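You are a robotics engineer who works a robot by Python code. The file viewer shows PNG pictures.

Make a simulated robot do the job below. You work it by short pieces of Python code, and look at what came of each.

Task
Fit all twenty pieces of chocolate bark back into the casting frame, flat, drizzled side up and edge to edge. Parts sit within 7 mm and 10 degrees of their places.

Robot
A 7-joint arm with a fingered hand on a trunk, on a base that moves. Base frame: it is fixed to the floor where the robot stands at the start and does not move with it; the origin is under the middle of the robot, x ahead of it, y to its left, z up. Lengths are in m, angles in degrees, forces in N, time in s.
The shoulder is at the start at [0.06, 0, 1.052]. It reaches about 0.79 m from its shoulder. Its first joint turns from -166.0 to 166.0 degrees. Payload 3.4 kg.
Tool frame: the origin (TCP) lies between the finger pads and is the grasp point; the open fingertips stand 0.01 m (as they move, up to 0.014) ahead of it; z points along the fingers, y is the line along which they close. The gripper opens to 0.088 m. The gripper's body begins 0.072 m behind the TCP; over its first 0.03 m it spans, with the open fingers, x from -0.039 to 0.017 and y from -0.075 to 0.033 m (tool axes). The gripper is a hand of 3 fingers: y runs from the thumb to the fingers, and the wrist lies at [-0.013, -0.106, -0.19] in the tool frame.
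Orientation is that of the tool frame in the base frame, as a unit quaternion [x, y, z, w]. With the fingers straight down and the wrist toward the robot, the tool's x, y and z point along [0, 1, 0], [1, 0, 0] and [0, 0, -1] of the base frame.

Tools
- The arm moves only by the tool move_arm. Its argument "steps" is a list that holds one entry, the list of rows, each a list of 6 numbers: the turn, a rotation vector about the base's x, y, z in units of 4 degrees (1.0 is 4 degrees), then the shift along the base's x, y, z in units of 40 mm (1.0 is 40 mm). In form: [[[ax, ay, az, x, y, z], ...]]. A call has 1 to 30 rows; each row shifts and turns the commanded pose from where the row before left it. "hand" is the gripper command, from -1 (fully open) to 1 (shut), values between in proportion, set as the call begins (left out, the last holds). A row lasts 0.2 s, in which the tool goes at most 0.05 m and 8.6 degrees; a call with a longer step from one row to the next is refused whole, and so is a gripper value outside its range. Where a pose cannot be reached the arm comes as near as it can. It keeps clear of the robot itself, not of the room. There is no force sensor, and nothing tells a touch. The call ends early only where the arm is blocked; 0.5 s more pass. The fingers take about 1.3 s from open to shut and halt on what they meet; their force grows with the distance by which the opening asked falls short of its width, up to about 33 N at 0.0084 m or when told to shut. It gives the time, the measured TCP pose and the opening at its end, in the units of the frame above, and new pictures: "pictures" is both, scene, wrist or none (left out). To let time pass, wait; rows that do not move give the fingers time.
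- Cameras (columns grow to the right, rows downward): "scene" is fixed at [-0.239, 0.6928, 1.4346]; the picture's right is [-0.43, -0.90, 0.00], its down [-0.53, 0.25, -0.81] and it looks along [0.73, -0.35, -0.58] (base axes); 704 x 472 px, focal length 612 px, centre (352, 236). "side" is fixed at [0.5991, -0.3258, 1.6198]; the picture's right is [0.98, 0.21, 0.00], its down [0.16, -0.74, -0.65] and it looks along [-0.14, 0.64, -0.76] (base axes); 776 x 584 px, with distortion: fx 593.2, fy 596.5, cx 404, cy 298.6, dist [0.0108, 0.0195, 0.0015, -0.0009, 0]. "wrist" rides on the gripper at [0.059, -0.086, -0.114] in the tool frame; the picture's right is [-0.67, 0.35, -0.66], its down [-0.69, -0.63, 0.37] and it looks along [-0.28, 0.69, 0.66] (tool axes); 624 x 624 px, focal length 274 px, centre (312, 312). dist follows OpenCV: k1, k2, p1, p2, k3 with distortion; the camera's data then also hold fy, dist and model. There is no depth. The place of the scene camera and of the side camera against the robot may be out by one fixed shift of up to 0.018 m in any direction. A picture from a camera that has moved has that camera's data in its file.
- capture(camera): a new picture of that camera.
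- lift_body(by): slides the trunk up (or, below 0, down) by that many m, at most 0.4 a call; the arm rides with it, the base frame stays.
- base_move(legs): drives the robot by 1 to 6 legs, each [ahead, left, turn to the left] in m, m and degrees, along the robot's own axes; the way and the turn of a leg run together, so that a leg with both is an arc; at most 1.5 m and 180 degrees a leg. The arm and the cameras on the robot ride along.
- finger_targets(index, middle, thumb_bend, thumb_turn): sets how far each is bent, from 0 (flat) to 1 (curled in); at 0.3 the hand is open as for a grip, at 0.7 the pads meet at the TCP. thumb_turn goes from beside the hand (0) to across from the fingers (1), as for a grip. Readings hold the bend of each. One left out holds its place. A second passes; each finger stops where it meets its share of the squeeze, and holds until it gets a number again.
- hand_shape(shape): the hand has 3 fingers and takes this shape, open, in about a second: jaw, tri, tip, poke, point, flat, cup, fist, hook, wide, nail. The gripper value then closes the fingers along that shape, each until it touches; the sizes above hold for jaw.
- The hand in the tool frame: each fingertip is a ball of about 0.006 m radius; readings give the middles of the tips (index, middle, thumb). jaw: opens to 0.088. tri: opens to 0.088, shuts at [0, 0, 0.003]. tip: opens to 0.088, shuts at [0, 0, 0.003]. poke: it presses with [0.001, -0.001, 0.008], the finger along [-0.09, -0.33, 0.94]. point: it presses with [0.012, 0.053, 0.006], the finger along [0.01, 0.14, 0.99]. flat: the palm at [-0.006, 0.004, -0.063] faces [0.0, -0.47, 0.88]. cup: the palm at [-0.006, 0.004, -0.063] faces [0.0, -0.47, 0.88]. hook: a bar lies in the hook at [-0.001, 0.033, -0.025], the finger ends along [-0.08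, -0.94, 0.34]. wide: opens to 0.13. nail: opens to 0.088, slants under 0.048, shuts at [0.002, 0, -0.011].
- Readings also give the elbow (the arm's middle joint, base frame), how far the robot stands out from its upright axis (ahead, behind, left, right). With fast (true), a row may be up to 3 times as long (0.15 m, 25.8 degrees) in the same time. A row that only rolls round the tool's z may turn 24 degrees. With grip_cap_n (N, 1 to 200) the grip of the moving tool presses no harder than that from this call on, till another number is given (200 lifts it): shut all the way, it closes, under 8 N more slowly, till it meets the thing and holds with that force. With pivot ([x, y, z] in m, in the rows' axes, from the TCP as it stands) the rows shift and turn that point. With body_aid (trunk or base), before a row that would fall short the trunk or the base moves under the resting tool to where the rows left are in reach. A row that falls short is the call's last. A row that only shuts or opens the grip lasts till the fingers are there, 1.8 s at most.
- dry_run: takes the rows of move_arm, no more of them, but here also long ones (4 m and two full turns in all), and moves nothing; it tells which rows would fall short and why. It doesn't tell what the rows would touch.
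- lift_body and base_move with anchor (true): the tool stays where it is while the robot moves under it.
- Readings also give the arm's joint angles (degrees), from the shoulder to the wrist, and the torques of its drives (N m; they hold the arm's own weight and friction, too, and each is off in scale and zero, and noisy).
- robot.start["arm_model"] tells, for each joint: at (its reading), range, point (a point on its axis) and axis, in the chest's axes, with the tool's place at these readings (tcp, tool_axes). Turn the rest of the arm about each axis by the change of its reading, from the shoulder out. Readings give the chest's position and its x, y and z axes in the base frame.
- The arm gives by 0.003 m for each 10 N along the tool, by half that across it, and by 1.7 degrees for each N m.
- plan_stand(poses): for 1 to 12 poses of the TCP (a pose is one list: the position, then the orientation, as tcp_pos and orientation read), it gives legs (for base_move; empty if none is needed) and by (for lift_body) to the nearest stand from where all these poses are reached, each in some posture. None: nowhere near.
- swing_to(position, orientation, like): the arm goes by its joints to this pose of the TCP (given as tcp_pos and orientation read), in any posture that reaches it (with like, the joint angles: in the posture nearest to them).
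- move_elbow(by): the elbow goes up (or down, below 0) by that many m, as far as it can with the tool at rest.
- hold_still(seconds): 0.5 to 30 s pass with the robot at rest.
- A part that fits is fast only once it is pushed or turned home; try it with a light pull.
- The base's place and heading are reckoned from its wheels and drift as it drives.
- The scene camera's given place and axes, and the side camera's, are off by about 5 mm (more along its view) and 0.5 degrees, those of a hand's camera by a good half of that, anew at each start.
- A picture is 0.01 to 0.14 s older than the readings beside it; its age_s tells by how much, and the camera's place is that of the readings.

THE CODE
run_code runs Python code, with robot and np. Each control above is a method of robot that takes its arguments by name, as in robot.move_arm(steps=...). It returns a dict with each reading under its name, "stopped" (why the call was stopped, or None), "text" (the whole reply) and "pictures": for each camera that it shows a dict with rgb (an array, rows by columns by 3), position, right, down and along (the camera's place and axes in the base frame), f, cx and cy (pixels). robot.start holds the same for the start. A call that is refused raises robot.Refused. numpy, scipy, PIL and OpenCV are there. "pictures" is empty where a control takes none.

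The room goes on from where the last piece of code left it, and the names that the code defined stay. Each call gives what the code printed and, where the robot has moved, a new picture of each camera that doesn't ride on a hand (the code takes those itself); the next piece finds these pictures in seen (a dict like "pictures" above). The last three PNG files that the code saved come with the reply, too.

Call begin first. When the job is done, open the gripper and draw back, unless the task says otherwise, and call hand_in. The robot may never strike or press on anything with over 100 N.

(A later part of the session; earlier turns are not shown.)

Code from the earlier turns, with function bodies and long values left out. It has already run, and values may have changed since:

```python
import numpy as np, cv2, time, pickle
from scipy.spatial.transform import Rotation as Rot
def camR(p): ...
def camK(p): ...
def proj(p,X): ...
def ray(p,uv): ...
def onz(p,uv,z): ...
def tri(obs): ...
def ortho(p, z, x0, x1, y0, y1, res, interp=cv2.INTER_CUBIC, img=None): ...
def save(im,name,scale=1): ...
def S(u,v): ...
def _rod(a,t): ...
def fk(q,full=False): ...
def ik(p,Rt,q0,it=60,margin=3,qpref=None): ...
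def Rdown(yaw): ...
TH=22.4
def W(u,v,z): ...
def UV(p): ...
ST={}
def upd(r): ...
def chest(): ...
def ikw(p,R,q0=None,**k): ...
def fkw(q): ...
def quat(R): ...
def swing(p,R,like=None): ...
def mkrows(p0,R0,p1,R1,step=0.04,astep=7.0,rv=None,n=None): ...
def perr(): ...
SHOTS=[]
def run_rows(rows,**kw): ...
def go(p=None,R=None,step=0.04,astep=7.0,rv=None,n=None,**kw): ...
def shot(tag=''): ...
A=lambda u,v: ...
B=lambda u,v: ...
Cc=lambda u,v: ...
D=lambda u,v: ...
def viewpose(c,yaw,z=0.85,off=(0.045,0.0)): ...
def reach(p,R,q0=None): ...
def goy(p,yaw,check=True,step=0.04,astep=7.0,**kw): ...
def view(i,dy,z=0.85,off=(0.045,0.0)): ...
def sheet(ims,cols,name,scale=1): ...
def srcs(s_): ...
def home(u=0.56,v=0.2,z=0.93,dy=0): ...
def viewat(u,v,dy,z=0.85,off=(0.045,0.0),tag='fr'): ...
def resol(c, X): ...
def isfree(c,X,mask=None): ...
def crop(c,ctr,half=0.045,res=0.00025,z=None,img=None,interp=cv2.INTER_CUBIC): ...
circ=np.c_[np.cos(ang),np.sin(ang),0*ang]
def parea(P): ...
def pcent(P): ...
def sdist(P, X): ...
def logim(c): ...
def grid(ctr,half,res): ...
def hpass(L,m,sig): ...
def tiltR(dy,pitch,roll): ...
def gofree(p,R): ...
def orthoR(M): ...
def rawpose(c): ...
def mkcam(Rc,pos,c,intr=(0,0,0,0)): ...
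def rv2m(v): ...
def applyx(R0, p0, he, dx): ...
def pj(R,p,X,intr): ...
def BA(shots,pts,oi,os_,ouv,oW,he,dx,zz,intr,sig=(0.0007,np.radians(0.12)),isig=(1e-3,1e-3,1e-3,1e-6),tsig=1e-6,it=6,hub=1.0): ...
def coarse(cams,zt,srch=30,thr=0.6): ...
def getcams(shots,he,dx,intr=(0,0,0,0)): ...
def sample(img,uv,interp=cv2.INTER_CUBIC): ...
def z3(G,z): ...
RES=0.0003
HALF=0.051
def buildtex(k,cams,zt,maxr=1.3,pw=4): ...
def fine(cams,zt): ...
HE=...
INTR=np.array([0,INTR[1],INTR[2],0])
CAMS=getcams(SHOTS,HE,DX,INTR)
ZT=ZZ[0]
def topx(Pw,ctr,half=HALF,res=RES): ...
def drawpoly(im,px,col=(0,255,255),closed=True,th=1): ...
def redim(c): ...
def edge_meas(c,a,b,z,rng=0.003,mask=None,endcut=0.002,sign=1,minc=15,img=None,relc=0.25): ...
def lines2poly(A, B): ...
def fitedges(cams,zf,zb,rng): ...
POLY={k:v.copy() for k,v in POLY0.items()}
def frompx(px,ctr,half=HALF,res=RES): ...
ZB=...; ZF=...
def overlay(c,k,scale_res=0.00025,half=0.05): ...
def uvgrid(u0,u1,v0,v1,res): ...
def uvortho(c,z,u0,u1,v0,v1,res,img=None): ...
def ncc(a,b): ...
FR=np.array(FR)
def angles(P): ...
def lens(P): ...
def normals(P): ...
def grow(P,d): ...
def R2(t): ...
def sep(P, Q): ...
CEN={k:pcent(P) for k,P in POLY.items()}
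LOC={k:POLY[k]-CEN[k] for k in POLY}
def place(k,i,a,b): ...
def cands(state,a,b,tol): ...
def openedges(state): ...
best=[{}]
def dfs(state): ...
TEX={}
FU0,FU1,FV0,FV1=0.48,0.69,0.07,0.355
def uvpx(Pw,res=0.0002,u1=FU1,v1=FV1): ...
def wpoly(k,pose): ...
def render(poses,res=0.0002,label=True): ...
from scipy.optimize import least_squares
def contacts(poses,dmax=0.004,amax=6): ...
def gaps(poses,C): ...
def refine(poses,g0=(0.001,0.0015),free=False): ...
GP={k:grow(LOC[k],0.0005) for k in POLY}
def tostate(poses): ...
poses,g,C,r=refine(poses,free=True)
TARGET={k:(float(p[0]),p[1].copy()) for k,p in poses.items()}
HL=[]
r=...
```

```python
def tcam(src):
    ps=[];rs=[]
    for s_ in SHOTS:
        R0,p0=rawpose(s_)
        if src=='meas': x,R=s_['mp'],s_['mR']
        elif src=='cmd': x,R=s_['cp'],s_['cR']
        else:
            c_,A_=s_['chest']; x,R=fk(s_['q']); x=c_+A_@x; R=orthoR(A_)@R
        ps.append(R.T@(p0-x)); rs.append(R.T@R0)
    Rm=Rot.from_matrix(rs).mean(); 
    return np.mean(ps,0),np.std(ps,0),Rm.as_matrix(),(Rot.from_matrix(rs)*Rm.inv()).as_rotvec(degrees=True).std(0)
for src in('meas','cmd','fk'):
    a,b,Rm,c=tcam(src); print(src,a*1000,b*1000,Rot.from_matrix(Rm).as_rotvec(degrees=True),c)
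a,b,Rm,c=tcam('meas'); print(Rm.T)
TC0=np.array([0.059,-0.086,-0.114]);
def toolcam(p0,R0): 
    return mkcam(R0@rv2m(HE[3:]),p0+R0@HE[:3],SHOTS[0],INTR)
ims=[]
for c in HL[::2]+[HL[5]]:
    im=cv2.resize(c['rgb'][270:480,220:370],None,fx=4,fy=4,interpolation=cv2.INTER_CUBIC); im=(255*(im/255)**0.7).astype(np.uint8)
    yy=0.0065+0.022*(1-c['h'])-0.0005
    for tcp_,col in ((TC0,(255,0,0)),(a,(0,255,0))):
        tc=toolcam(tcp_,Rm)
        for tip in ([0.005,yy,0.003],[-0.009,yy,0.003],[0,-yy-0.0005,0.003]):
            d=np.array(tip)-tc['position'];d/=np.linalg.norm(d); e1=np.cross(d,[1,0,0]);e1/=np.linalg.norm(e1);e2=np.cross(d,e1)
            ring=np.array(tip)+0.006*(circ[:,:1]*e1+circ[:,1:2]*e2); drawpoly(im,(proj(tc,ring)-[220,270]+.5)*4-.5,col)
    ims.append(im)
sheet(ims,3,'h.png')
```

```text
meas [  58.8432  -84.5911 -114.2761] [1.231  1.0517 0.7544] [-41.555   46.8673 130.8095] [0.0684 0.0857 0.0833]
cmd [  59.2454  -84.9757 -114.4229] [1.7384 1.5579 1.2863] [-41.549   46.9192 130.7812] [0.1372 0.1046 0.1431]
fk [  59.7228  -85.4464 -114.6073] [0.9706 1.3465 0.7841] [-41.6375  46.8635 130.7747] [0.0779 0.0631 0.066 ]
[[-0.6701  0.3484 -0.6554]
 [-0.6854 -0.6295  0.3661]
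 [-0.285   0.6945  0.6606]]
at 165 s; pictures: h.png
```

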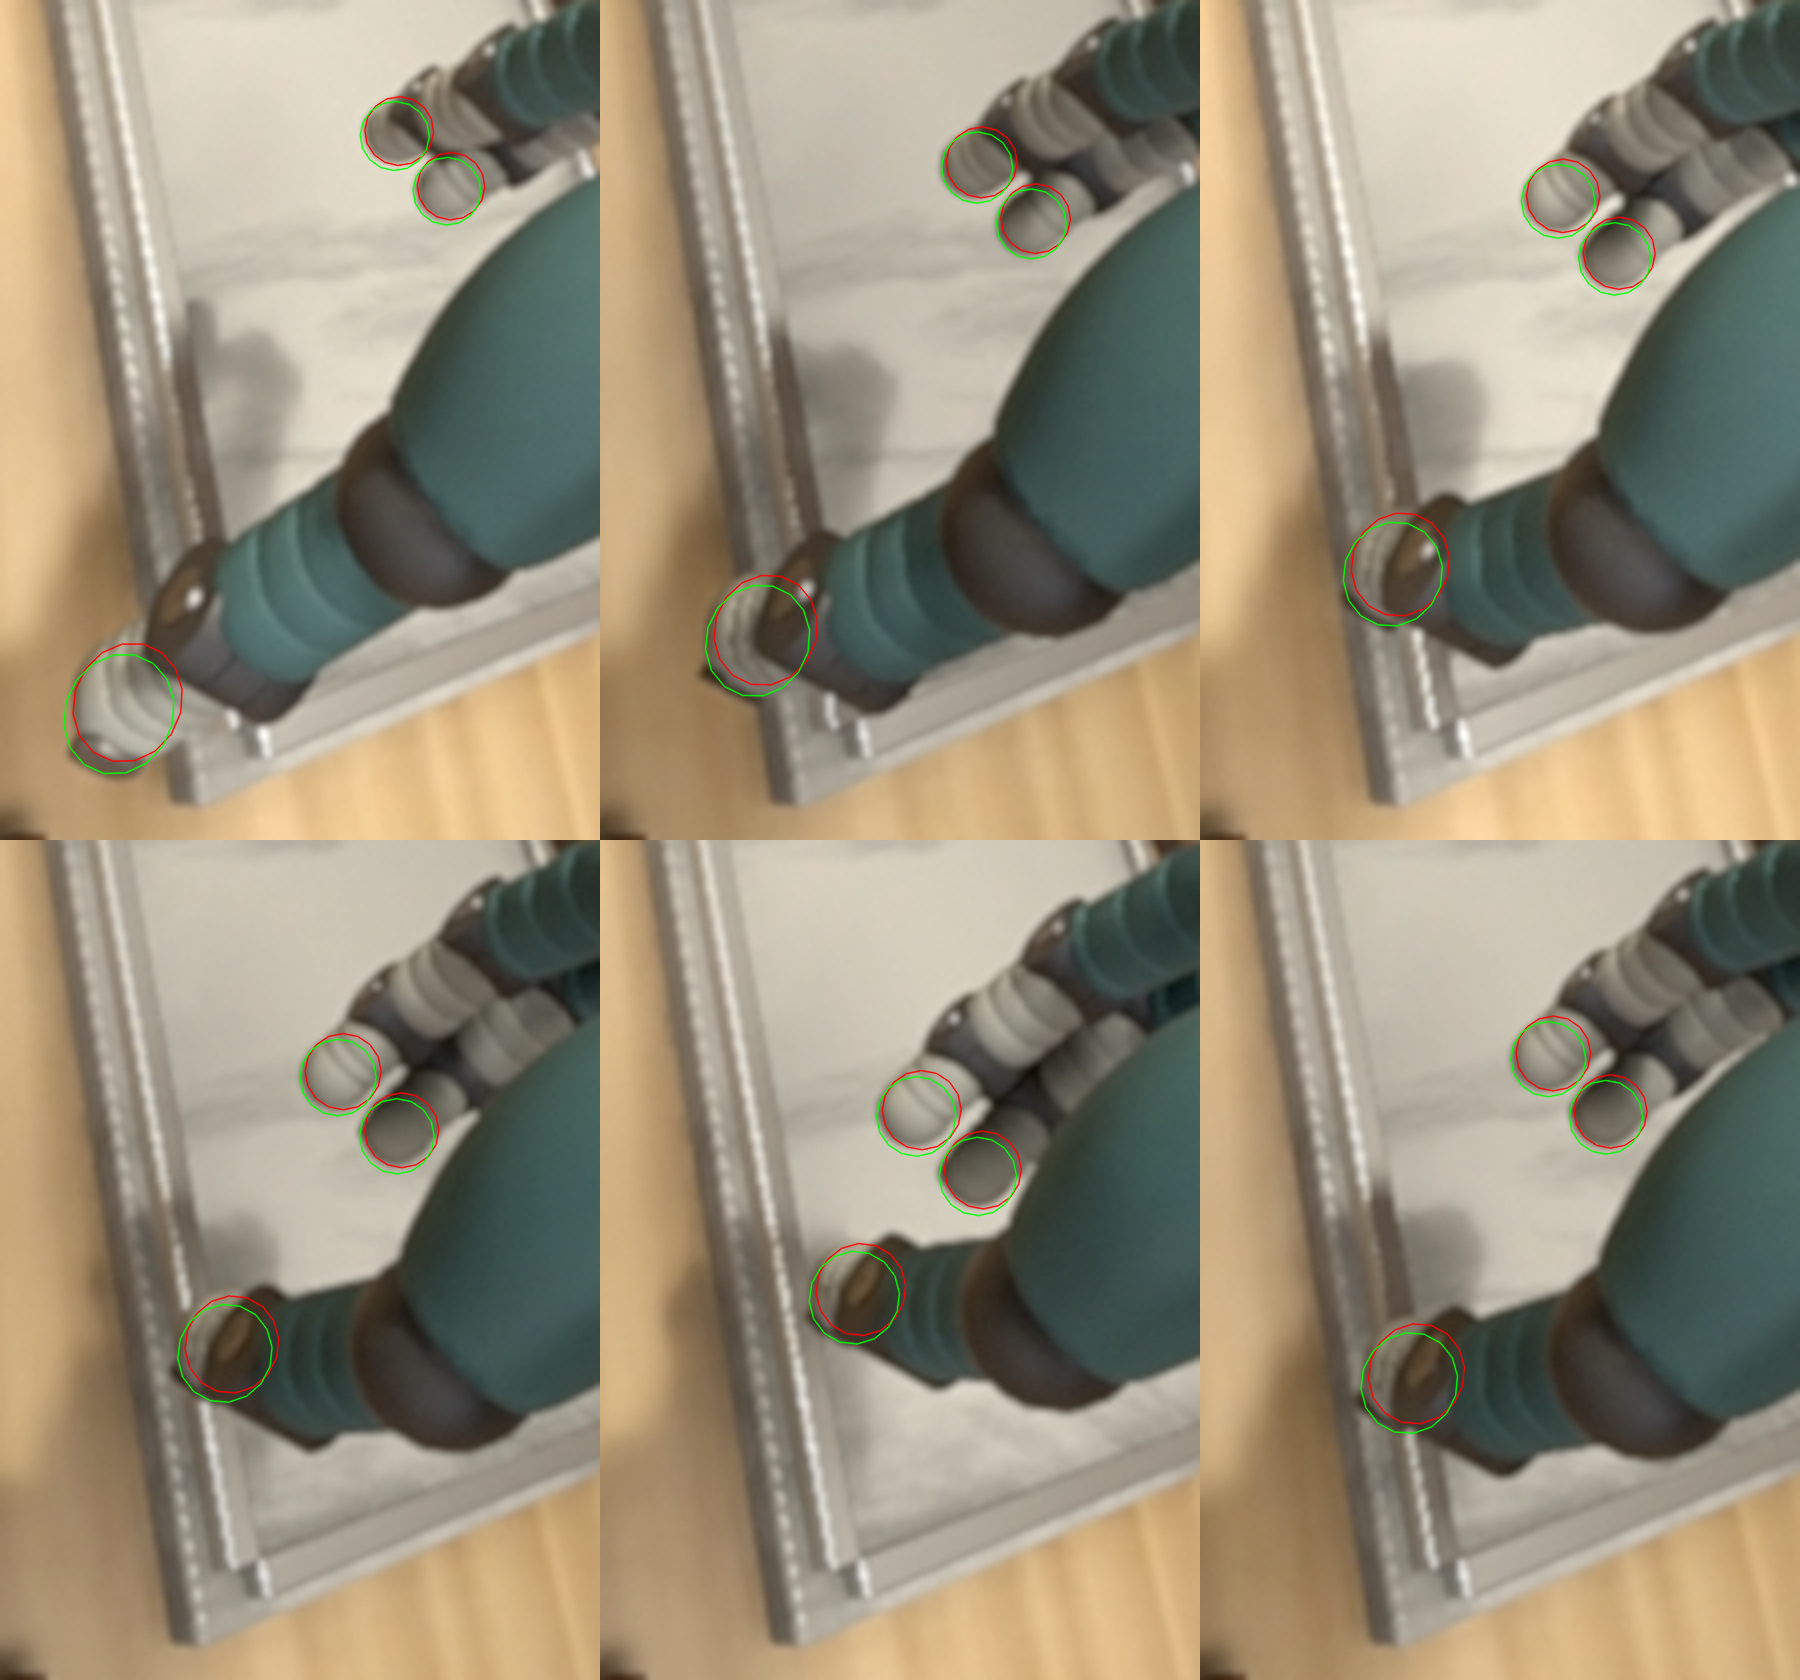

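```python
_,_,RM,_=tcam('meas')
TCP_CAM0=np.array([0.0590,-0.0852,-0.1143])
TCAM=toolcam(TCP_CAM0,RM); RTC=camR(TCAM).T; PTC=TCAM['position']   # true camera in tool frame
body=np.array([(540,356),(556,356),(600,366),(640,378),(662,386),(748,448),(790,420),(873,394),(873,873),(752,873),(730,830),(690,770),(672,700),(668,652),(620,590),(584,533),(540,560),(488,590),(440,540),(440,520),(452,492),(476,460),(500,420),(520,380)])/1.4
def capsule(m,a,b,ra,rb):
    pts=np.vstack([np.array(a)+ra*circ[:,:2],np.array(b)+rb*circ[:,:2]]).astype(np.float32); cv2.fillConvexPoly(m,np.round(cv2.convexHull(pts)).astype(np.int32),1)
def handmask(tips):
    m=np.zeros((624,624),np.uint8); cv2.fillPoly(m,[np.round(body).astype(np.int32)],1)
    ti,tm,tt=[proj(TCAM,np.array([x,t[1],0.003])) for x,t in zip((0.005,-0.009,0),tips)]
    mid=ti+(np.array([385,272])-ti)*0.35+[-3,-4]
    capsule(m,ti,mid,11.5,13); capsule(m,mid,(385,275),13,16); capsule(m,tm,(385,295),11.5,15)
    f=np.clip((-tips[2][1]-0.040)/0.01,0,1); J1=tt+np.array([17,3])*(1-f)+np.array([27,-18])*f
    capsule(m,tt,J1,17,21); capsule(m,J1,(326,402),21,25)
    m=cv2.dilate(m,np.ones((3,3),np.uint8)); m[:3]=1;m[-3:]=1;m[:,:3]=1;m[:,-3:]=1
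    return (1-m).astype(np.uint8)
ims=[]
for c in HL[::2]+[HL[5]]:
    im=c['rgb'].copy(); m=handmask(c['tips']); e=(cv2.dilate(m,np.ones((3,3)))-m)>0; im[e]=(255,0,0); ims.append(im[230:490,210:470])
sheet(ims,3,'h.png',2)
# slab: silhouettes against the wood, in chroma
def chroma(c):
    if 'C' not in c:
        f=c['rgb'].astype(np.float32); c['C']=cv2.GaussianBlur((f[...,0]-f[...,2]),(0,0),0.5)
    return c['C']
ZS=0.8140;ZR=0.8205;ZTAB=0.8009;THK=0.0132
RECT=lines2poly(FR[[0,1,3,4]],FR[[1,2,4,0]])
SLAB=grow(RECT,0.012)
def slab_sil(c,i,SL):
    a,b=SL[i],SL[(i+1)%4]; n=normals(SL)[i]; C=c['position']
    sl=n@(a-C[:2])/(C[2]-ZS)
    if sl<-0.05: return a,b,ZTAB,0
    ro=grow(RECT,0.007); off=n@(ro[i]-C[:2])*(C[2]-ZS)/(C[2]-ZR)-n@(a-C[:2])
    if off<-0.001 and sl>0.05: return a,b,ZS,1
    if off>0.001:
        a,b=ro[i],ro[(i+1)%4]; e=(b-a)/np.linalg.norm(b-a)
        if i==1: b=b-e*0.036
        if i==2: a=a+e*0.036
        return a,b,ZR,2
    return None
SM=[]
for c in CAMS:
    for i in range(4):
        s_=slab_sil(c,i,SLAB)
        if s_ is None: continue
        a,b,z,ty=s_; L=np.linalg.norm(b-a); ns=int(L/0.02)
        for j in range(ns):
            p,q=a+(b-a)*j/ns,a+(b-a)*(j+1)/ns; X=np.r_[(p+q)/2,z]
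            if not isfree(c,X) or resol(c,X)[0]>1.3: continue
            t,d,ok,mmpp,lo,hi,n=edge_meas(c,p,q,z,0.003,img=chroma(c),minc=20,relc=0.3)
            if ok.sum()>10: SM.append((c['idx'],i,ty,(j+.5)/ns,np.median(d[ok]),n@(a-c['position'][:2])/(c['position'][2]-z),mmpp))
SM=np.array(SM)
for i in range(4):
    for ty in range(3):
        m=(SM[:,1]==i)&(SM[:,2]==ty)
        if m.sum()>3:
            A=np.c_[np.ones(m.sum()),SM[m,3]-.5,SM[m,5]]; x=least_squares(lambda x:A@x-SM[m,4]*1000,np.zeros(3),loss='soft_l1',f_scale=0.1).x
            print(i,ty,m.sum(),'median',round(np.median(SM[m,4])*1000,2),'fit',x,'mad',np.median(np.abs(A@x-SM[m,4]*1000)).round(2),'sl',SM[m,5].min().round(2),SM[m,5].max().round(2))
```

```text
0 0 95 median -0.16 fit [ 0.011  -0.0569  1.2887] mad 0.1 sl -0.63 -0.07
0 1 26 median -0.02 fit [ 1.0245 -0.6953 -4.1478] mad 0.17 sl 0.11 0.37
0 2 4 median 1.05 fit [ 3.2156 -0.8348 -1.6454] mad 0.02 sl 1.13 1.13
1 0 28 median -0.71 fit [-0.3144 -0.3143  0.5877] mad 0.29 sl -1.37 -0.09
1 1 54 median 0.03 fit [ 0.3693  0.2567 -1.0415] mad 0.09 sl 0.18 0.57
1 2 6 median 0.38 fit [ 3.743   0.2871 -3.3836] mad 0.05 sl 0.96 1.06
2 1 84 median -0.23 fit [ 0.6117  0.7128 -1.9649] mad 0.07 sl 0.15 0.53
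2 2 21 median 0.71 fit [-1.284   0.8102  1.4324] mad 0.07 sl 0.98 1.47
3 0 24 median 0.95 fit [ 0.5158  0.0151 -0.7636] mad 0.07 sl -0.93 -0.32
3 1 24 median 0.12 fit [ 0.5139 -0.2493 -1.9463] mad 0.04 sl 0.07 0.54
at 165 s; pictures: h.png
```

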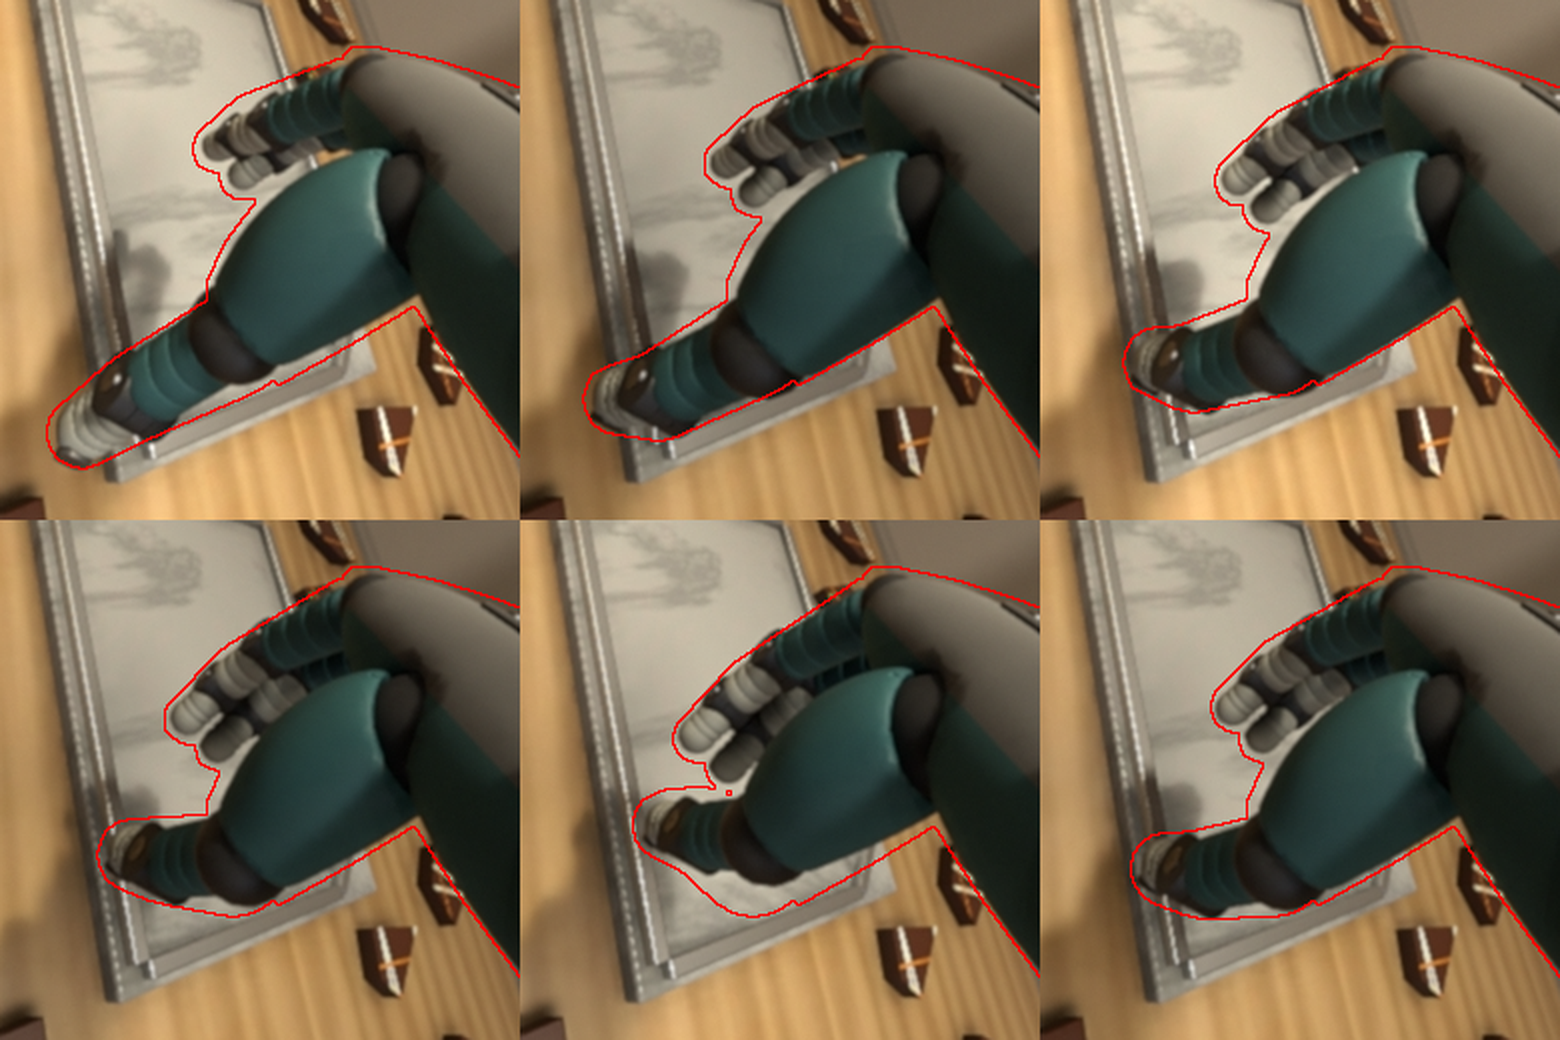

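```python
open('trk.py','w').write('''
def Rz3(t): return np.array([[np.cos(t),-np.sin(t),0],[np.sin(t),np.cos(t),0],[0,0,1.]])
def yawof(R): return np.arctan2(R[1,0]-R[0,1],R[0,0]+R[1,1])
def wrap(a): return (a+180)%360-180
WOFF={'R':np.eye(3),'t':np.zeros(3)}   # my world = R @ robot's frame + t
def cam0(c):
    R0,p0=rawpose(c); R,p=applyx(R0,p0,HE,np.zeros(6)); return WOFF['R']@R,WOFF['R']@p+WOFF['t']
def solid(k,o):
    P=z3(LOC[k],0); return np.vstack([P,P-[0,0,THK]])@o['R'].T+o['t']
def cutout(m,cam,X,dil=3):
    if ((X-cam['position'])@cam['along']).min()<0.02: return
    h=cv2.convexHull(np.clip(proj(cam,X),-3000,3000).astype(np.float32)); h=np.round(h).astype(np.int32)
    cv2.fillConvexPoly(m,h,0); cv2.polylines(m,[h],True,0,2*dil+1)
def prep(T,G,m,res,blur=1.5,ps=40):
    Tb=cv2.GaussianBlur(T.astype(np.float32),(0,0),blur); gy,gx=np.gradient(Tb)
    return dict(T=T.astype(np.float32),Tb=Tb,gy=gy,gx=gx,lap=cv2.Laplacian(Tb,cv2.CV_32F),G=G,m=m,res=res,ps=ps,blur=blur)
def measure(k,o,cam,mask,maxr=1.8):
    t=TPL[k]; res=t['res']; ps=t['ps']
    if k and (o['t']-cam['position'])@cam['along']<0.04: return []
    if k and resol(cam,o['t'])[0]>maxr+0.3: return []
    X=z3(t['G'],0)@o['R'].T+o['t']; m=isfree(cam,X,mask)&t['m']
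    if m.sum()<500: return []
    Hp=hpass(sample(cam['L'],proj(cam,X)),m,8 if k else 5); Hb=cv2.GaussianBlur(Hp,(0,0),t['blur']); me=cv2.erode(m.astype(np.uint8),np.ones((5,5)))>0
    out=[]
    for a in range(0,me.shape[0]-ps//2,ps):
        for b in range(0,me.shape[1]-ps//2,ps):
            sl=(slice(a,a+ps),slice(b,b+ps)); mm=me[sl]
            if mm.sum()<0.2*ps*ps: continue
            tt=t['Tb'][sl][mm]; I=Hb[sl][mm]
            if tt.std()<0.4: continue
            g0=t['G'][sl][mm].mean(0); X0=o['R']@np.r_[g0,0]+o['t']
            u0=proj(cam,X0); Jp=np.stack([proj(cam,X0+o['R'][:,0]*1e-4)-u0,proj(cam,X0+o['R'][:,1]*1e-4)-u0],1)/1e-4
            rr=1e3/np.linalg.svd(Jp,compute_uv=False)[1]
            if rr>maxr: continue
            A=np.c_[tt,np.ones(len(tt)),t['lap'][sl][mm],t['gy'][sl][mm],t['gx'][sl][mm]].astype(float)
            AA=np.linalg.inv(A.T@A+1e-6*np.eye(5)); x=AA@(A.T@I); rs=I-A@x
            if x[0]<=0 or x[0]*tt.std()<0.35*I.std() or rs.std()>0.6*I.std(): continue
            Cv=AA[3:,3:]*max(rs.var()/x[0]**2,0.01*tt.var())*25*(rr/0.7)**2*0.0003**2
            ev,evec=np.linalg.eigh(np.linalg.inv(Cv))
            if ev[0]<0.15*ev[1]: ev[0]*=0.05
            ev=1/(1/ev+((0.00007 if k else 0.0002)*rr)**2)
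            d=x[3:]/x[0]*res; d=evec@np.clip((evec.T@d)*(ev>1/0.001**2),-0.001,0.001)
            out.append((np.r_[g0,0],u0+Jp@d,(np.sqrt(ev)[:,None]*evec.T)@np.linalg.inv(Jp),rs.std()/I.std()))
    return out
def search(k,o,cam,mask,rng=0.004,rots=(0,)):
    t=TPL[k]; res=0.0006; n=int(np.ceil(rng/res)); T=cv2.resize(t['Tb'],None,fx=.5,fy=.5,interpolation=cv2.INTER_AREA); M=cv2.resize(t['m'].astype(np.float32),None,fx=.5,fy=.5,interpolation=cv2.INTER_AREA)>0.9
    G=grid(np.zeros(2),HALF+n*res,res); best=(-1,None,0)
    for a in rots:
        R=o['R']@Rz3(np.radians(a)); X=z3(G,0)@R.T+o['t']; fr=isfree(cam,X,mask).astype(np.float32)
        if fr.sum()<100: continue
        I=hpass(sample(cam['L'],proj(cam,X)),fr>0,4).astype(np.float32); Mf=M.astype(np.float32); Tm=(T*Mf).astype(np.float32)
        cc=lambda A,B: cv2.matchTemplate(A,B,cv2.TM_CCORR)
        N=cc(fr,Mf)+1e-3; sI=cc(I,Mf); sT=cc(fr,Tm)
        S=(cc(I,Tm)-sI*sT/N)/np.sqrt(np.maximum(cc(I*I,Mf)-sI**2/N,1e-6)*np.maximum(cc(fr,Tm*Tm)-sT**2/N,1e-6)); S[N<max(300,0.2*M.sum())]=-1
        _,mx,_,loc=cv2.minMaxLoc(S)
        if mx>best[0]: best=(mx,dict(R=R,t=o['t']+R@np.r_[-(np.array([loc[1],loc[0]])-n)*res,0]),a)
    return best
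def pertO(o,x): return dict(R=rv2m(x[3:])@o['R'],t=o['t']+x[:3])
def diffO(o,o0): return np.r_[o['t']-o0['t'],Rot.from_matrix(o['R']@o0['R'].T).as_rotvec()]
def ocam(o,c): return mkcam(o['R'],o['t'],c,INTR)
def solve(c,camp,camsig,priors,sigs,init,mask,maskfn=None,it=4,robust=True,caminit=None):
    logim(c); cm=dict(camp if caminit is None else caminit); O={k:dict(init.get(k,priors[k])) for k in priors}
    for t in range(it):
        cam=ocam(cm,c); M={}
        for k in O:
            ob=measure(k,O[k],cam,mask if maskfn is None else maskfn(k,cam,O))
            if len(ob)>=1: M[k]=(np.array([x[0] for x in ob]),np.array([x[1] for x in ob]),np.array([x[2] for x in ob]),np.mean([x[3] for x in ob]))
        ks=list(M); N=6+6*len(ks); info={}
        for inner in range(4):
            H=np.zeros((N,N));g=np.zeros(N); d0=diffO(cm,camp); H[:6,:6]+=np.diag(1/camsig**2); g[:6]+=d0/camsig**2
            for j,k in enumerate(ks):
                P,uv,Wm,q=M[k]
                f=lambda cm_,o: np.einsum('nij,nj->ni',Wm,proj(ocam(cm_,c),P@o['R'].T+o['t'])-uv)
                r=f(cm,O[k]); nr=np.linalg.norm(r,axis=1); w=1/np.sqrt(1+(nr/(2 if (t or inner) else 10))**2); E=np.eye(6)*1e-6
                J=np.stack([((f(pertO(cm,e),O[k])-r)*w[:,None]).ravel() for e in E]+[((f(cm,pertO(O[k],e))-r)*w[:,None]).ravel() for e in E],1)/1e-6
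                ix=np.r_[0:6,6+6*j:12+6*j]; H[np.ix_(ix,ix)]+=J.T@J; g[ix]+=J.T@(r*w[:,None]).ravel()
                d=diffO(O[k],priors[k]); wp=1/sigs[k]**2
                if robust and k:
                    pl=[0,1,5]; m2=(d[pl]**2*wp[pl]).sum(); wp=wp.copy(); wp[pl]/=(1+m2/4)
                ix=np.arange(6+6*j,12+6*j); H[ix,ix]+=wp; g[ix]+=wp*d; info[k]=(len(P),float(np.median(nr)),float(q))
            x=-np.linalg.solve(H,g); cm=pertO(cm,x[:6])
            for j,k in enumerate(ks): O[k]=pertO(O[k],x[6+6*j:12+6*j])
    sd=np.sqrt(np.diag(np.linalg.inv(H)))
    return cm,sd[:6],{k:O[k] for k in ks},{k:sd[6+6*j:12+6*j] for j,k in enumerate(ks)},info
D2=np.pi/180
SREST=np.array([0.00012,0.00012,0.00003,0.03*D2,0.03*D2,0.2*D2]); SLOOSE=np.array([0.003,0.003,0.00003,0.03*D2,0.03*D2,5*D2])
CAMSIG=np.array([0.0006]*3+[0.06*D2]*3)
def toolof(cm): R=cm['R']@RTC.T; return cm['t']-R@PTC,R
def heldmask(c):
    m=handmask(c['tips'])
    if HELD.get('k'): cutout(m,TCAM,solid(HELD['k'],HELD['o']))
    return m
def locate(c,loose=(),srch=None,camsig=None,update=True,verbose=True,sixdof=(),caminit=None,it=4):
    R,p=cam0(c); camp=dict(R=R,t=p); mask=heldmask(c); logim(c)
    pri={k:o for k,o in OBJ.items() if k!=HELD.get('k')}
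    sigs={k:(SLOOSE.copy() if k in loose else o['sig'].copy()) for k,o in pri.items()}
    for k in sixdof: sigs[k][2:5]=[0.005,10*D2,10*D2]
    def maskfn(k,cam,O):
        if k: return mask
        m=mask.copy()
        for j,o in O.items():
            if j and sdist(FR,o['t'])>-0.03: cutout(m,cam,solid(j,o),8)
        return m
    init={}; cmi=caminit
    if srch:
        if cmi is None:
            p2={k:o for k,o in pri.items() if k not in srch}; cmi=solve(c,camp,CAMSIG if camsig is None else camsig,p2,sigs,{},mask,maskfn,it=2)[0]
        for k,(rng,rots) in srch.items():
            sc,o,a=search(k,pri[k],ocam(cmi,c),mask,rng,rots)
            if verbose: print('  search',k,round(sc,2),None if o is None else ((o['t']-pri[k]['t'])*1000).round(1),a)
            if sc>0.5: init[k]=o
    cm,csd,O,sd,info=solve(c,camp,CAMSIG if camsig is None else camsig,pri,sigs,init,mask,maskfn,caminit=cmi,it=it)
    c['cm']=cm;c['csd']=csd;c['cam']=ocam(cm,c);c['tp'],c['tR']=toolof(cm);c['info']=info;c['O']=O;c['sd']=sd
    mv={}
    for k,o in O.items():
        if not k: continue
        d=diffO(o,pri[k])
        if k in loose or np.hypot(d[0],d[1])>0.0004 or abs(d[5])>0.8*D2: mv[k]=(np.r_[UV(d)*1000,d[5]/D2].round(1).tolist(),info[k][0])
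        if update and info[k][0]>=3 and k not in sixdof:
            s_=SREST.copy(); s_[[0,1,5]]=np.maximum(SREST[[0,1,5]],sd[k][[0,1,5]])
            OBJ[k]=dict(R=Rz3(yawof(o['R'])),t=np.r_[o['t'][:2],pri[k]['t'][2]],sig=s_)
    if verbose: print('  cam dev',(diffO(cm,camp)[:3]*1000).round(1),'sd',(csd[:3]*1000).round(2),'objs',{k:v[0] for k,v in info.items()},'moved',mv)
    return c
''')
exec(open('trk.py').read())
TPL={k:prep(TEX[k]['T'],grid(np.zeros(2),HALF,RES),TEX[k]['m'],RES) for k in TEX}
# marble template
mc=pcent(FR); Gm=grid(np.zeros(2),0.156,0.0006); Xm=z3(Gm+mc,ZS); m0=sdist(FR,Xm)>0.009; stack=[];ws=[]
for c in CAMS:
    m=isfree(c,Xm)&m0
    if m.sum()<3000: continue
    dist=np.linalg.norm(Xm-c['position'],axis=-1); al=(Xm-c['position'])@c['along']; rr=al*dist/(c['position'][2]-ZS)/274*1000*(al/dist)
    Hp=hpass(sample(logim(c),proj(c,Xm)),m,5); stack.append(np.where(m&(rr<1.15),Hp,np.nan))
import warnings; warnings.simplefilter('ignore')
Tm=np.nan_to_num(np.nanmedian(np.array(stack),0)); sd_m=Tm[m0].std(); Tm=Tm/sd_m*0.8
TPL[0]=prep(Tm,Gm,m0,0.0006,blur=1.0,ps=32); save(128+Tm*40,'m.png',1.5)
OBJ={k:dict(R=np.eye(3),t=np.r_[CEN[k],ZT],sig=SREST.copy()) for k in LOC}; OBJ[0]=dict(R=np.eye(3),t=np.r_[mc,ZS],sig=np.full(6,1e-6))
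HELD={}
for i in (8,22,49,55,60,71):
    t0=time.time(); c=locate(SHOTS[i],update=False)
    if i<len(CAMS): print(i,(c['cm']['t']-CAMS[i]['position'])*1000,time.time()-t0)
```

```text
cam dev [-0.5  0.4 -0.8] sd [0.14 0.15 0.13] objs {1: 9, 2: 14, 3: 16, 5: 11, 0: 2} moved {}
8 [-0.0362 -0.062   0.0899] 1.4049150943756104
  cam dev [ 0.2  0.4 -0.2] sd [0.12 0.13 0.1 ] objs {8: 8, 9: 6, 11: 10, 12: 13, 13: 9, 14: 16, 15: 10, 16: 4} moved {}
22 [ 0.0393 -0.0376  0.1358] 2.32231068611145
  cam dev [ 0.6  0.1 -0. ] sd [0.08 0.07 0.08] objs {6: 13, 7: 9, 8: 7, 9: 3, 12: 2, 13: 9, 14: 7, 0: 24} moved {}
49 [-0.0969 -0.0093  0.0941] 2.6591296195983887
  cam dev [-0.8  0.4 -0.4] sd [0.08 0.08 0.07] objs {2: 8, 6: 2, 7: 7, 8: 6, 0: 43} moved {}
55 [ 0.0715 -0.0316 -0.0635] 1.5879862308502197
  cam dev [ 0.6  0.1 -0.8] sd [0.09 0.09 0.1 ] objs {5: 11, 7: 3, 0: 56} moved {}
60 [0.2533 0.0661 0.1871] 1.1067149639129639
  cam dev [ 0.  -0.1 -0.3] sd [0.17 0.18 0.15] objs {1: 8, 5: 10, 10: 6, 12: 13, 0: 16} moved {}
at 165 s; pictures: m.png
```

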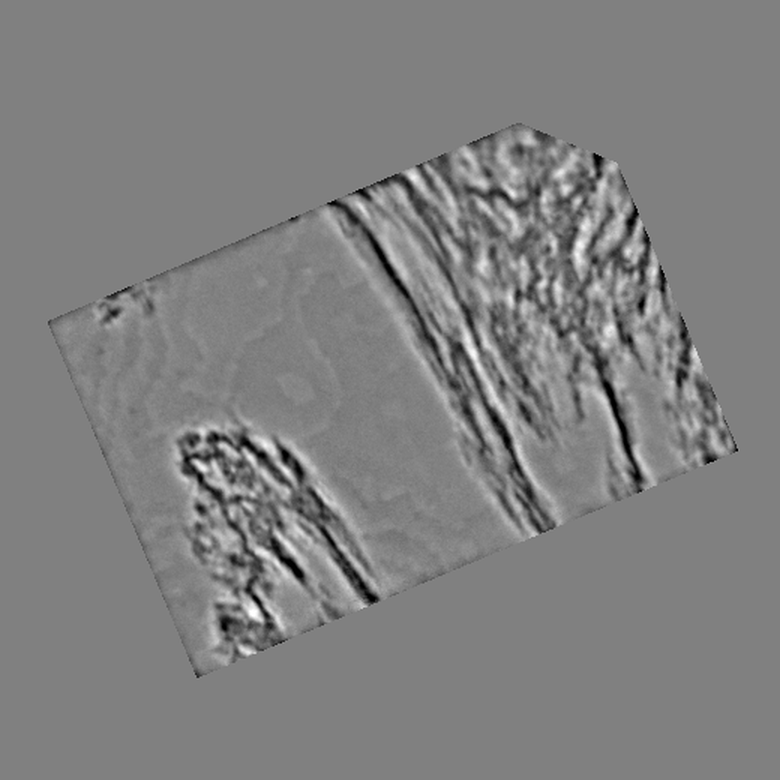

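```python
home(0.58,0.16,0.90,dy=0)
def look(tag='',**k): return locate(shot(tag),**k)
def terr(c): 
    d=(c['tp']-ST['cp'])*1000; return np.r_[UV(d),d[2]].round(2),Rot.from_matrix(c['tR']@ST['cR'].T).as_rotvec(degrees=True).round(2)
goy(W(0.58,0.16,0.87),TH); c=look(verbose=False,update=False); print('start',terr(c))
for d in [(0,0,0),(0,0,-20),(0,0,0),(1,0,0),(1,0,0),(-1,0,0),(-1,0,0),(0,1,0),(0,1,0),(0,-1,0),(0,-1,0),(0,-0.5,0),(0.5,0,0),(0,0,-5),(0,0,-5),(0,0,5),(0,0,-5),(0,0,-5)]:
    p0=c['tp']; r=goy(ST['cp']+W(*d)/1000,TH,check=False); c=look(verbose=False,update=False); m=(c['tp']-p0)*1000
    print(d,'moved',np.r_[UV(m),m[2]].round(2),'err',terr(c),r['time_s'],ST['q'])
```

```text
start (array([-0.56,  3.29, -0.25]), array([-0.26,  0.09,  0.27]))
(0, 0, 0) moved [-0.05  0.05 -0.25] err (array([-0.61,  3.35, -0.5 ]), array([-0.26,  0.08,  0.27])) 168.6 [-10.2  22.   -7.3 119.4  -1.5   2.    5.9]
(0, 0, -20) moved [  1.43  -1.02 -18.29] err (array([0.81, 2.33, 1.21]), array([-0.32,  0.13,  0.26])) 169.3 [ -9.4  25.2  -6.6 119.1  -1.5  -0.9   5.8]
(0, 0, 0) moved [-0.11  0.03 -0.18] err (array([0.7 , 2.36, 1.03]), array([-0.29,  0.12,  0.27])) 169.6 [ -9.3  25.3  -6.6 119.1  -1.5  -0.9   5.8]
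(1, 0, 0) moved [ 1.1  -0.94 -1.16] err (array([ 0.81,  1.42, -0.13]), array([-0.28,  0.1 ,  0.27])) 170.2 [ -8.9  25.6  -6.2 118.8  -1.6  -1.    5.8]
(1, 0, 0) moved [ 0.98 -0.63  0.75] err (array([0.79, 0.79, 0.62]), array([-0.27,  0.06,  0.28])) 170.6 [ -8.5  25.6  -5.9 118.6  -1.7  -0.8   5.7]
(-1, 0, 0) moved [ 0.24 -0.24 -0.02] err (array([2.03, 0.55, 0.6 ]), array([-0.28,  0.08,  0.29])) 170.9 [ -8.4  25.6  -5.9 118.5  -1.7  -0.8   5.6]
(-1, 0, 0) moved [-0.79 -0.14  0.66] err (array([2.24, 0.41, 1.26]), array([-0.29,  0.05,  0.28])) 171.4 [ -8.4  25.4  -5.9 118.7  -1.7  -0.8   5.6]
(0, 1, 0) moved [-0.81  1.04 -1.12] err (array([1.42, 0.45, 0.15]), array([-0.26,  0.06,  0.27])) 171.9 [ -8.9  25.5  -6.3 118.9  -1.6  -1.    5.8]
(0, 1, 0) moved [-0.19  0.47 -0.29] err (array([ 1.24, -0.08, -0.14]), array([-0.25,  0.07,  0.3 ])) 172.3 [ -9.1  25.5  -6.4 119.   -1.5  -1.1   5.8]
(0, -1, 0) moved [-0.25 -0.68  0.44] err (array([0.99, 0.24, 0.3 ]), array([-0.25,  0.07,  0.28])) 172.8 [ -8.8  25.4  -6.2 119.   -1.6  -1.    5.7]
(0, -1, 0) moved [ 0.92 -0.8   0.75] err (array([1.91, 0.44, 1.05]), array([-0.28,  0.12,  0.28])) 173.3 [ -8.4  25.4  -5.9 118.8  -1.7  -0.8   5.6]
(0, -0.5, 0) moved [-0.64 -0.25 -0.21] err (array([1.27, 0.69, 0.84]), array([-0.28,  0.09,  0.28])) 173.8 [ -8.4  25.3  -5.9 119.   -1.7  -0.9   5.6]
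(0.5, 0, 0) moved [-0.1  -0.03 -0.02] err (array([0.67, 0.67, 0.82]), array([-0.28,  0.08,  0.28])) 174.0 [ -8.4  25.3  -5.9 119.   -1.7  -1.    5.6]
(0, 0, -5) moved [ 0.56  0.29 -6.12] err (array([ 1.23,  0.96, -0.3 ]), array([-0.25,  0.09,  0.27])) 174.7 [ -8.4  26.4  -5.9 118.8  -1.6  -1.9   5.7]
(0, 0, -5) moved [-0.45 -0.88 -3.98] err (array([0.78, 0.08, 0.72]), array([-0.29,  0.09,  0.29])) 175.2 [ -8.   27.   -5.6 118.9  -1.8  -2.5   5.6]
(0, 0, 5) moved [ 1.04 -1.08  4.47] err (array([ 1.82, -0.99,  0.19]), array([-0.29,  0.09,  0.28])) 175.8 [ -7.6  26.4  -5.4 118.7  -1.9  -1.7   5.5]
(0, 0, -5) moved [ 0.64 -0.35 -5.02] err (array([ 2.47, -1.34,  0.17]), array([-0.29,  0.12,  0.27])) 176.4 [ -7.4  27.3  -5.2 118.5  -1.9  -2.4   5.5]
(0, 0, -5) moved [-0.17  0.63 -5.3 ] err (array([ 2.3 , -0.71, -0.13]), array([-0.3 ,  0.11,  0.27])) 177.0 [ -7.6  28.3  -5.3 118.4  -1.8  -3.3   5.6]
at 177 s; pictures: scene, side
```

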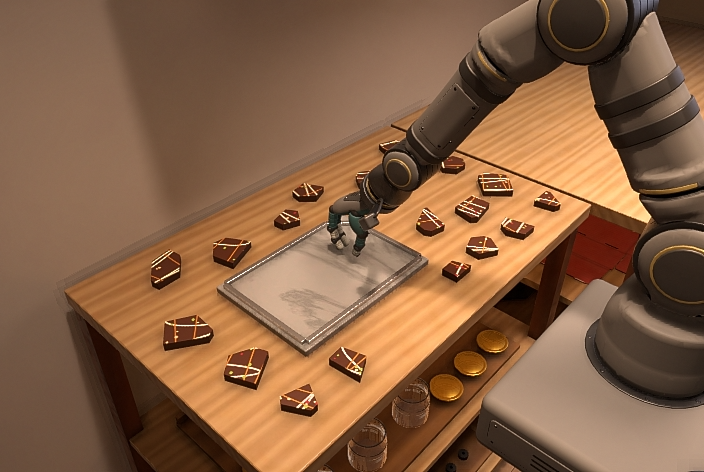

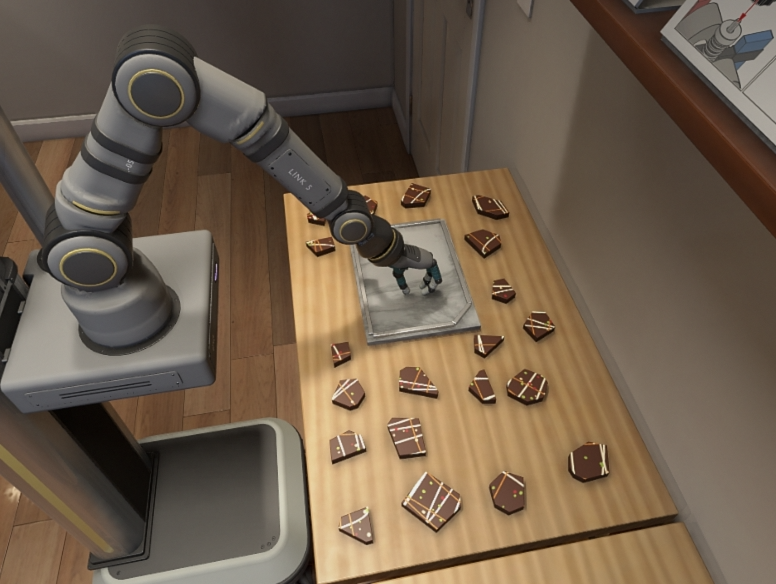

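```python
home(0.56,0.2,0.93)
RB=0.006
def contact(Pt,x,side):
    # Pt: polygon in tool xy (any winding); ball comes along y from side (+1/-1) at lateral x. returns ball y, normal angle, margin from the vertices
    best=None; c=Pt.mean(0)
    for i in range(len(Pt)):
        a,b=Pt[i],Pt[(i+1)%len(Pt)]; L=np.linalg.norm(b-a); e=(b-a)/L; n=np.array([e[1],-e[0]]); n=n if n@(a-c)>0 else -n
        if n[1]*side<0.3: continue
        y=(n@a+RB-n[0]*x)/n[1]; t=(np.array([x,y])-a)@e
        if 0<=t<=L: return y,np.degrees(np.arctan2(n[0],n[1]*side)),min(t,L-t),i
    return None
def axes2(phi): c,s_=np.cos(np.radians(phi)),np.sin(np.radians(phi)); return np.array([[-s_,c],[c,s_]])  # rows: tool x, tool y
GR={}
for k in LOC:
    L=[]
    for phi in np.arange(0,360,2.0):
        A=axes2(phi)
        for s_ in np.arange(-0.012,0.0141,0.001):
            Pt=LOC[k]@A.T-[s_,0]
            cs=[contact(Pt,0.005,1),contact(Pt,-0.009,1),contact(Pt,0,-1)]
            if any(c is None for c in cs): continue
            am=max(abs(c[1]) for c in cs); mg=min(c[2] for c in cs)
            same=cs[0][3]==cs[1][3]
            if mg<0.0025 or am>(23 if same else 30): continue
            af=0.6*cs[0][1]+0.4*cs[1][1]; wedge=abs(af+cs[2][1])/2
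            y0=((cs[0][0]+cs[1][0])/2+cs[2][0])/2; w=(cs[0][0]+cs[1][0])/2-cs[2][0]-2*RB
            tips=np.array([[0.005+s_,cs[0][0]],[-0.009+s_,cs[1][0]],[s_,cs[2][0]]])@A
            cost=(wedge/10)**2+(am/15)**2+(abs(s_-0.001)/0.006)**2+(max(0,0.006-mg)/0.0025)**2+(0 if same else 0.5)
            L.append(dict(k=k,phi=phi,s=s_,tcp=np.array([s_,y0])@A,w=w,tips=tips,am=am,wedge=wedge,mg=mg,cost=cost,edges=tuple(c[3] for c in cs),ang=[round(c[1]) for c in cs]))
    G={}
    for g in sorted(L,key=lambda g:g['cost']): G.setdefault(g['edges'],g)
    GR[k]=list(G.values())
    print(k,[(int(g['phi']),g['edges'],g['ang'],round(g['s']*1000),round(g['w']*1000),round(g['mg']*1000,1),round(g['cost'],1)) for g in GR[k] if g['cost']<7])
```

```text
loat64(4.5), np.float64(6.0))]
3 [(352, (3, 3, 0), [2, 2, 2], 1, 47, np.float64(9.5), np.float64(0.1)), (172, (0, 0, 3), [-2, -2, -2], 1, 47, np.float64(16.5), np.float64(0.1)), (62, (4, 4, 1), [14, 14, 12], 4, 67, np.float64(5.0), np.float64(3.0)), (272, (2, 2, 4), [17, 17, 16], 1, 60, np.float64(7.8), np.float64(4.0)), (92, (4, 4, 2), [-16, -16, -17], 1, 60, np.float64(7.7), np.float64(4.0))]
4 [(76, (5, 5, 2), [2, 2, 0], 1, 43, np.float64(7.7), np.float64(0.0)), (256, (2, 2, 5), [0, 0, -2], 1, 43, np.float64(9.5), np.float64(0.0)), (22, (4, 4, 1), [11, 11, -3], -1, 55, np.float64(5.6), np.float64(0.9)), (202, (1, 1, 4), [3, 3, -11], -3, 55, np.float64(5.9), np.float64(1.2)), (322, (3, 3, 0), [-22, -22, 17], 1, 76, np.float64(4.9), np.float64(2.5)), (54, (5, 4, 2), [24, -21, -22], -4, 46, np.float64(4.6), np.float64(4.7)), (230, (2, 1, 5), [26, -25, -28], -4, 48, np.float64(4.9), np.float64(6.2))]
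5 [(124, (3, 3, 1), [-5, -5, -5], 1, 31, np.float64(14.3), np.float64(0.4)), (304, (1, 1, 3), [5, 5, 5], 1, 31, np.float64(7.3), np.float64(0.4)), (220, (0, 0, 2), [12, 12, 11], 1, 45, np.float64(9.8), np.float64(1.9)), (40, (2, 2, 0), [-11, -11, -12], -2, 44, np.float64(5.7), np.float64(2.2))]
6 [(134, (0, 0, 2), [-7, -7, -9], 1, 57, np.float64(8.1), np.float64(1.0)), (314, (2, 2, 0), [9, 9, 7], 1, 57, np.float64(14.2), np.float64(1.0)), (240, (1, 1, 4), [-14, -14, -13], 1, 52, np.float64(11.2), np.float64(2.8)), (60, (4, 4, 1), [13, 13, 14], 3, 51, np.float64(6.0), np.float64(3.0)), (210, (1, 1, 3), [16, 16, 15], 3, 56, np.float64(5.4), np.float64(3.5)), (44, (4, 3, 1), [29, -29, -2], -2, 54, np.float64(4.3), np.float64(5.1)), (26, (3, 3, 1), [-11, -11, -20], -4, 55, np.float64(4.0), np.float64(5.3))]
7 [(314, (2, 2, 4), [9, 9, 16], 6, 45, np.float64(4.3), np.float64(3.9)), (20, (3, 3, 0), [18, 18, 18], 4, 34, np.float64(5.9), np.float64(4.9)), (126, (4, 4, 2), [-8, -8, -17], -4, 45, np.float64(3.1), np.float64(5.0)), (200, (0, 0, 3), [-18, -18, -18], -2, 34, np.float64(5.0), np.float64(5.1)), (58, (3, 3, 1), [-20, -20, -19], -2, 37, np.float64(6.0), np.float64(5.7)), (164, (0, 0, 2), [18, 18, 21], 5, 40, np.float64(5.6), np.float64(6.1))]
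8 [(38, (3, 3, 1), [-5, -5, -6], 1, 46, np.float64(8.6), np.float64(0.5)), (220, (1, 1, 3), [4, 4, 7], 4, 45, np.float64(5.6), np.float64(0.8)), (328, (2, 2, 0), [-10, -10, -10], 1, 43, np.float64(6.2), np.float64(1.5)), (148, (0, 0, 2), [10, 10, 10], 2, 43, np.float64(5.4), np.float64(1.6)), (130, (0, 4, 2), [28, -27, -8], -3, 45, np.float64(4.3), np.float64(4.8)), (298, (2, 2, 4), [20, 20, 15], 6, 47, np.float64(4.8), np.float64(5.7))]
9 [(84, (3, 3, 1), [15, 15, 17], 3, 37, np.float64(5.6), np.float64(4.0)), (350, (2, 2, 0), [-22, -22, -20], 0, 36, np.float64(5.6), np.float64(6.7))]
10 [(204, (0, 0, 2), [0, 0, 0], 1, 29, np.float64(9.0), np.float64(0.0)), (26, (2, 2, 0), [-2, -2, 2], 3, 29, np.float64(5.8), np.float64(0.1)), (304, (1, 1, 3), [10, 10, 10], 1, 33, np.float64(8.5), np.float64(1.5)), (124, (3, 3, 1), [-10, -10, -10], -1, 33, np.float64(5.6), np.float64(1.6))]
11 [(170, (0, 0, 3), [6, 6, 5], 1, 44, np.float64(6.0), np.float64(0.4)), (350, (3, 3, 0), [-5, -5, -6], 0, 44, np.float64(4.0), np.float64(1.0)), (118, (5, 5, 2), [-9, -9, -9], -3, 48, np.float64(5.9), np.float64(1.7)), (284, (2, 1, 5), [23, -26, -5], 4, 47, np.float64(4.5), np.float64(4.0)), (272, (1, 1, 5), [-14, -14, -17], -4, 45, np.float64(5.5), np.float64(4.3)), (96, (5, 5, 1), [13, 13, 18], 7, 45, np.float64(5.4), np.float64(4.8)), (330, (3, 2, 0), [15, -23, -26], -3, 45, np.float64(5.2), np.float64(5.6)), (60, (4, 4, 1), [-19, -19, -18], -3, 45, np.float64(4.8), np.float64(5.7)), (240, (1, 1, 4), [18, 18, 19], 5, 45, np.float64(4.7), np.float64(5.7)), (14, (4, 3, 0), [27, -29, 18], 1, 44, np.float64(4.6), np.float64(5.9))]
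12 [(278, (2, 2, 5), [-8, -8, 0], -1, 43, np.float64(5.5), np.float64(0.6)), (104, (5, 5, 2), [-6, -6, 14], 5, 43, np.float64(3.7), np.float64(2.4)), (28, (4, 4, 1), [17, 17, 17], 2, 47, np.float64(5.5), np.float64(4.3)), (170, (1, 1, 3), [21, 21, -6], 7, 67, np.float64(2.7), np.float64(5.3)), (162, (1, 0, 3), [29, -24, -14], 1, 70, np.float64(3.1), np.float64(5.8)), (204, (1, 1, 4), [-13, -13, -21], -4, 45, np.float64(4.8), np.float64(5.8)), (72, (5, 4, 2), [26, -27, -18], 8, 43, np.float64(3.9), np.float64(6.1))]
13 [(40, (3, 3, 1), [-14, -14, -13], 1, 31, np.float64(7.3), np.float64(2.7)), (294, (2, 2, 4), [-9, -9, -8], 5, 54, np.float64(3.0), np.float64(3.1)), (220, (1, 1, 3), [13, 13, 14], 6, 29, np.float64(5.3), np.float64(3.5))]
14 [(72, (6, 6, 2), [4, 4, 2], 1, 55, np.float64(6.0), np.float64(0.2)), (252, (2, 2, 6), [-2, -2, -4], 0, 55, np.float64(5.6), np.float64(0.2)), (132, (0, 0, 3), [10, 10, 13], 2, 53, np.float64(6.6), np.float64(2.1)), (310, (3, 3, 0), [-11, -11, -12], -3, 51, np.float64(5.7), np.float64(2.5)), (156, (0, 0, 4), [-14, -14, -14], -2, 53, np.float64(5.6), np.float64(3.0)), (6, (4, 4, 1), [-16, -16, -7], -4, 60, np.float64(4.9), np.float64(3.5)), (54, (6, 5, 2), [22, -19, -16], -2, 57, np.float64(4.5), np.float64(3.5)), (324, (4, 3, 0), [26, -25, 2], 3, 52, np.float64(4.4), np.float64(4.1)), (18, (5, 4, 1), [17, -28, 5], 3, 62, np.float64(4.8), np.float64(4.4)), (342, (4, 4, 0), [8, 8, 20], 7, 52, np.float64(5.2), np.float64(4.7)), (274, (3, 2, 6), [25, -24, 18], 2, 56, np.float64(4.7), np.float64(5.0)), (172, (1, 0, 4), [21, -30, 2], 8, 57, np.float64(4.8), np.float64(6.0)), (228, (2, 2, 5), [22, 22, 13], 8, 58, np.float64(5.3), np.float64(6.5))]
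15 [(308, (2, 2, 0), [-3, -3, -4], 1, 34, np.float64(11.3), np.float64(0.2)), (130, (0, 0, 2), [2, 2, 5], 2, 34, np.float64(6.2), np.float64(0.3)), (208, (1, 1, 3), [-6, -6, -6], 1, 49, np.float64(6.1), np.float64(0.6)), (28, (3, 3, 1), [6, 6, 6], 1, 49, np.float64(3.2), np.float64(1.8)), (104, (0, 4, 2), [28, -25, -21], -2, 37, np.float64(4.5), np.float64(5.1))]
16 [(106, (4, 4, 2), [-5, -5, -5], 1, 59, np.float64(11.5), np.float64(0.4)), (28, (3, 3, 1), [-6, -6, -5], 1, 44, np.float64(15.3), np.float64(0.4)), (208, (1, 1, 3), [5, 5, 6], 1, 44, np.float64(16.5), np.float64(0.4)), (286, (2, 2, 4), [5, 5, 5], 2, 59, np.float64(5.5), np.float64(0.5))]
17 [(4, (5, 5, 1), [0, 0, 2], 0, 54, np.float64(6.3), np.float64(0.0)), (306, (4, 4, 0), [-9, -9, -8], 1, 48, np.float64(6.6), np.float64(1.1)), (126, (0, 0, 4), [8, 8, 9], 1, 48, np.float64(5.9), np.float64(1.1)), (192, (1, 1, 5), [-10, -10, 8], 1, 55, np.float64(3.0), np.float64(1.8)), (74, (6, 6, 3), [16, 16, 1], 3, 61, np.float64(4.7), np.float64(2.4)), (202, (2, 1, 5), [14, -20, 18], 6, 55, np.float64(5.1), np.float64(3.9)), (112, (0, 6, 4), [22, -22, -5], -6, 49, np.float64(5.0), np.float64(4.2)), (278, (4, 4, 6), [19, 19, 8], 7, 53, np.float64(5.1), np.float64(4.5)), (268, (4, 3, 6), [29, -15, -2], -1, 57, np.float64(3.1), np.float64(5.9))]
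18 [(66, (3, 3, 0), [1, 1, 1], 1, 58, np.float64(16.2), np.float64(0.0)), (246, (0, 0, 3), [-1, -1, -1], 1, 58, np.float64(20.9), np.float64(0.0)), (330, (1, 1, 4), [-5, -5, -5], 1, 64, np.float64(13.3), np.float64(0.4)), (150, (4, 4, 1), [5, 5, 5], 1, 64, np.float64(16.4), np.float64(0.4)), (38, (3, 2, 0), [29, -20, -27], -5, 65, np.float64(4.4), np.float64(6.3)), (354, (2, 1, 4), [24, -29, 19], 6, 68, np.float64(4.7), np.float64(6.5))]
19 [(78, (5, 5, 2), [5, 5, 7], 2, 52, np.float64(5.4), np.float64(0.6)), (14, (4, 4, 1), [-7, -7, -8], 1, 45, np.float64(8.5), np.float64(0.9)), (196, (1, 1, 4), [6, 6, 9], 4, 44, np.float64(5.5), np.float64(1.2)), (258, (2, 2, 5), [-7, -7, -5], 1, 53, np.float64(3.8), np.float64(1.3)), (134, (0, 0, 3), [10, 10, 10], 3, 51, np.float64(5.4), np.float64(1.7)), (310, (3, 3, 0), [-6, -6, -14], -2, 51, np.float64(3.7), np.float64(3.1)), (174, (1, 0, 4), [28, -30, -13], 1, 46, np.float64(4.5), np.float64(4.9)), (278, (3, 2, 5), [26, -27, 15], 2, 53, np.float64(4.3), np.float64(5.1))]
20 [(132, (4, 4, 2), [-8, -8, 13], -2, 44, np.float64(4.2), np.float64(1.6)), (12, (3, 3, 0), [11, 11, 10], 2, 42, np.float64(5.3), np.float64(1.8))]
at 179 s; pictures: scene, side
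```

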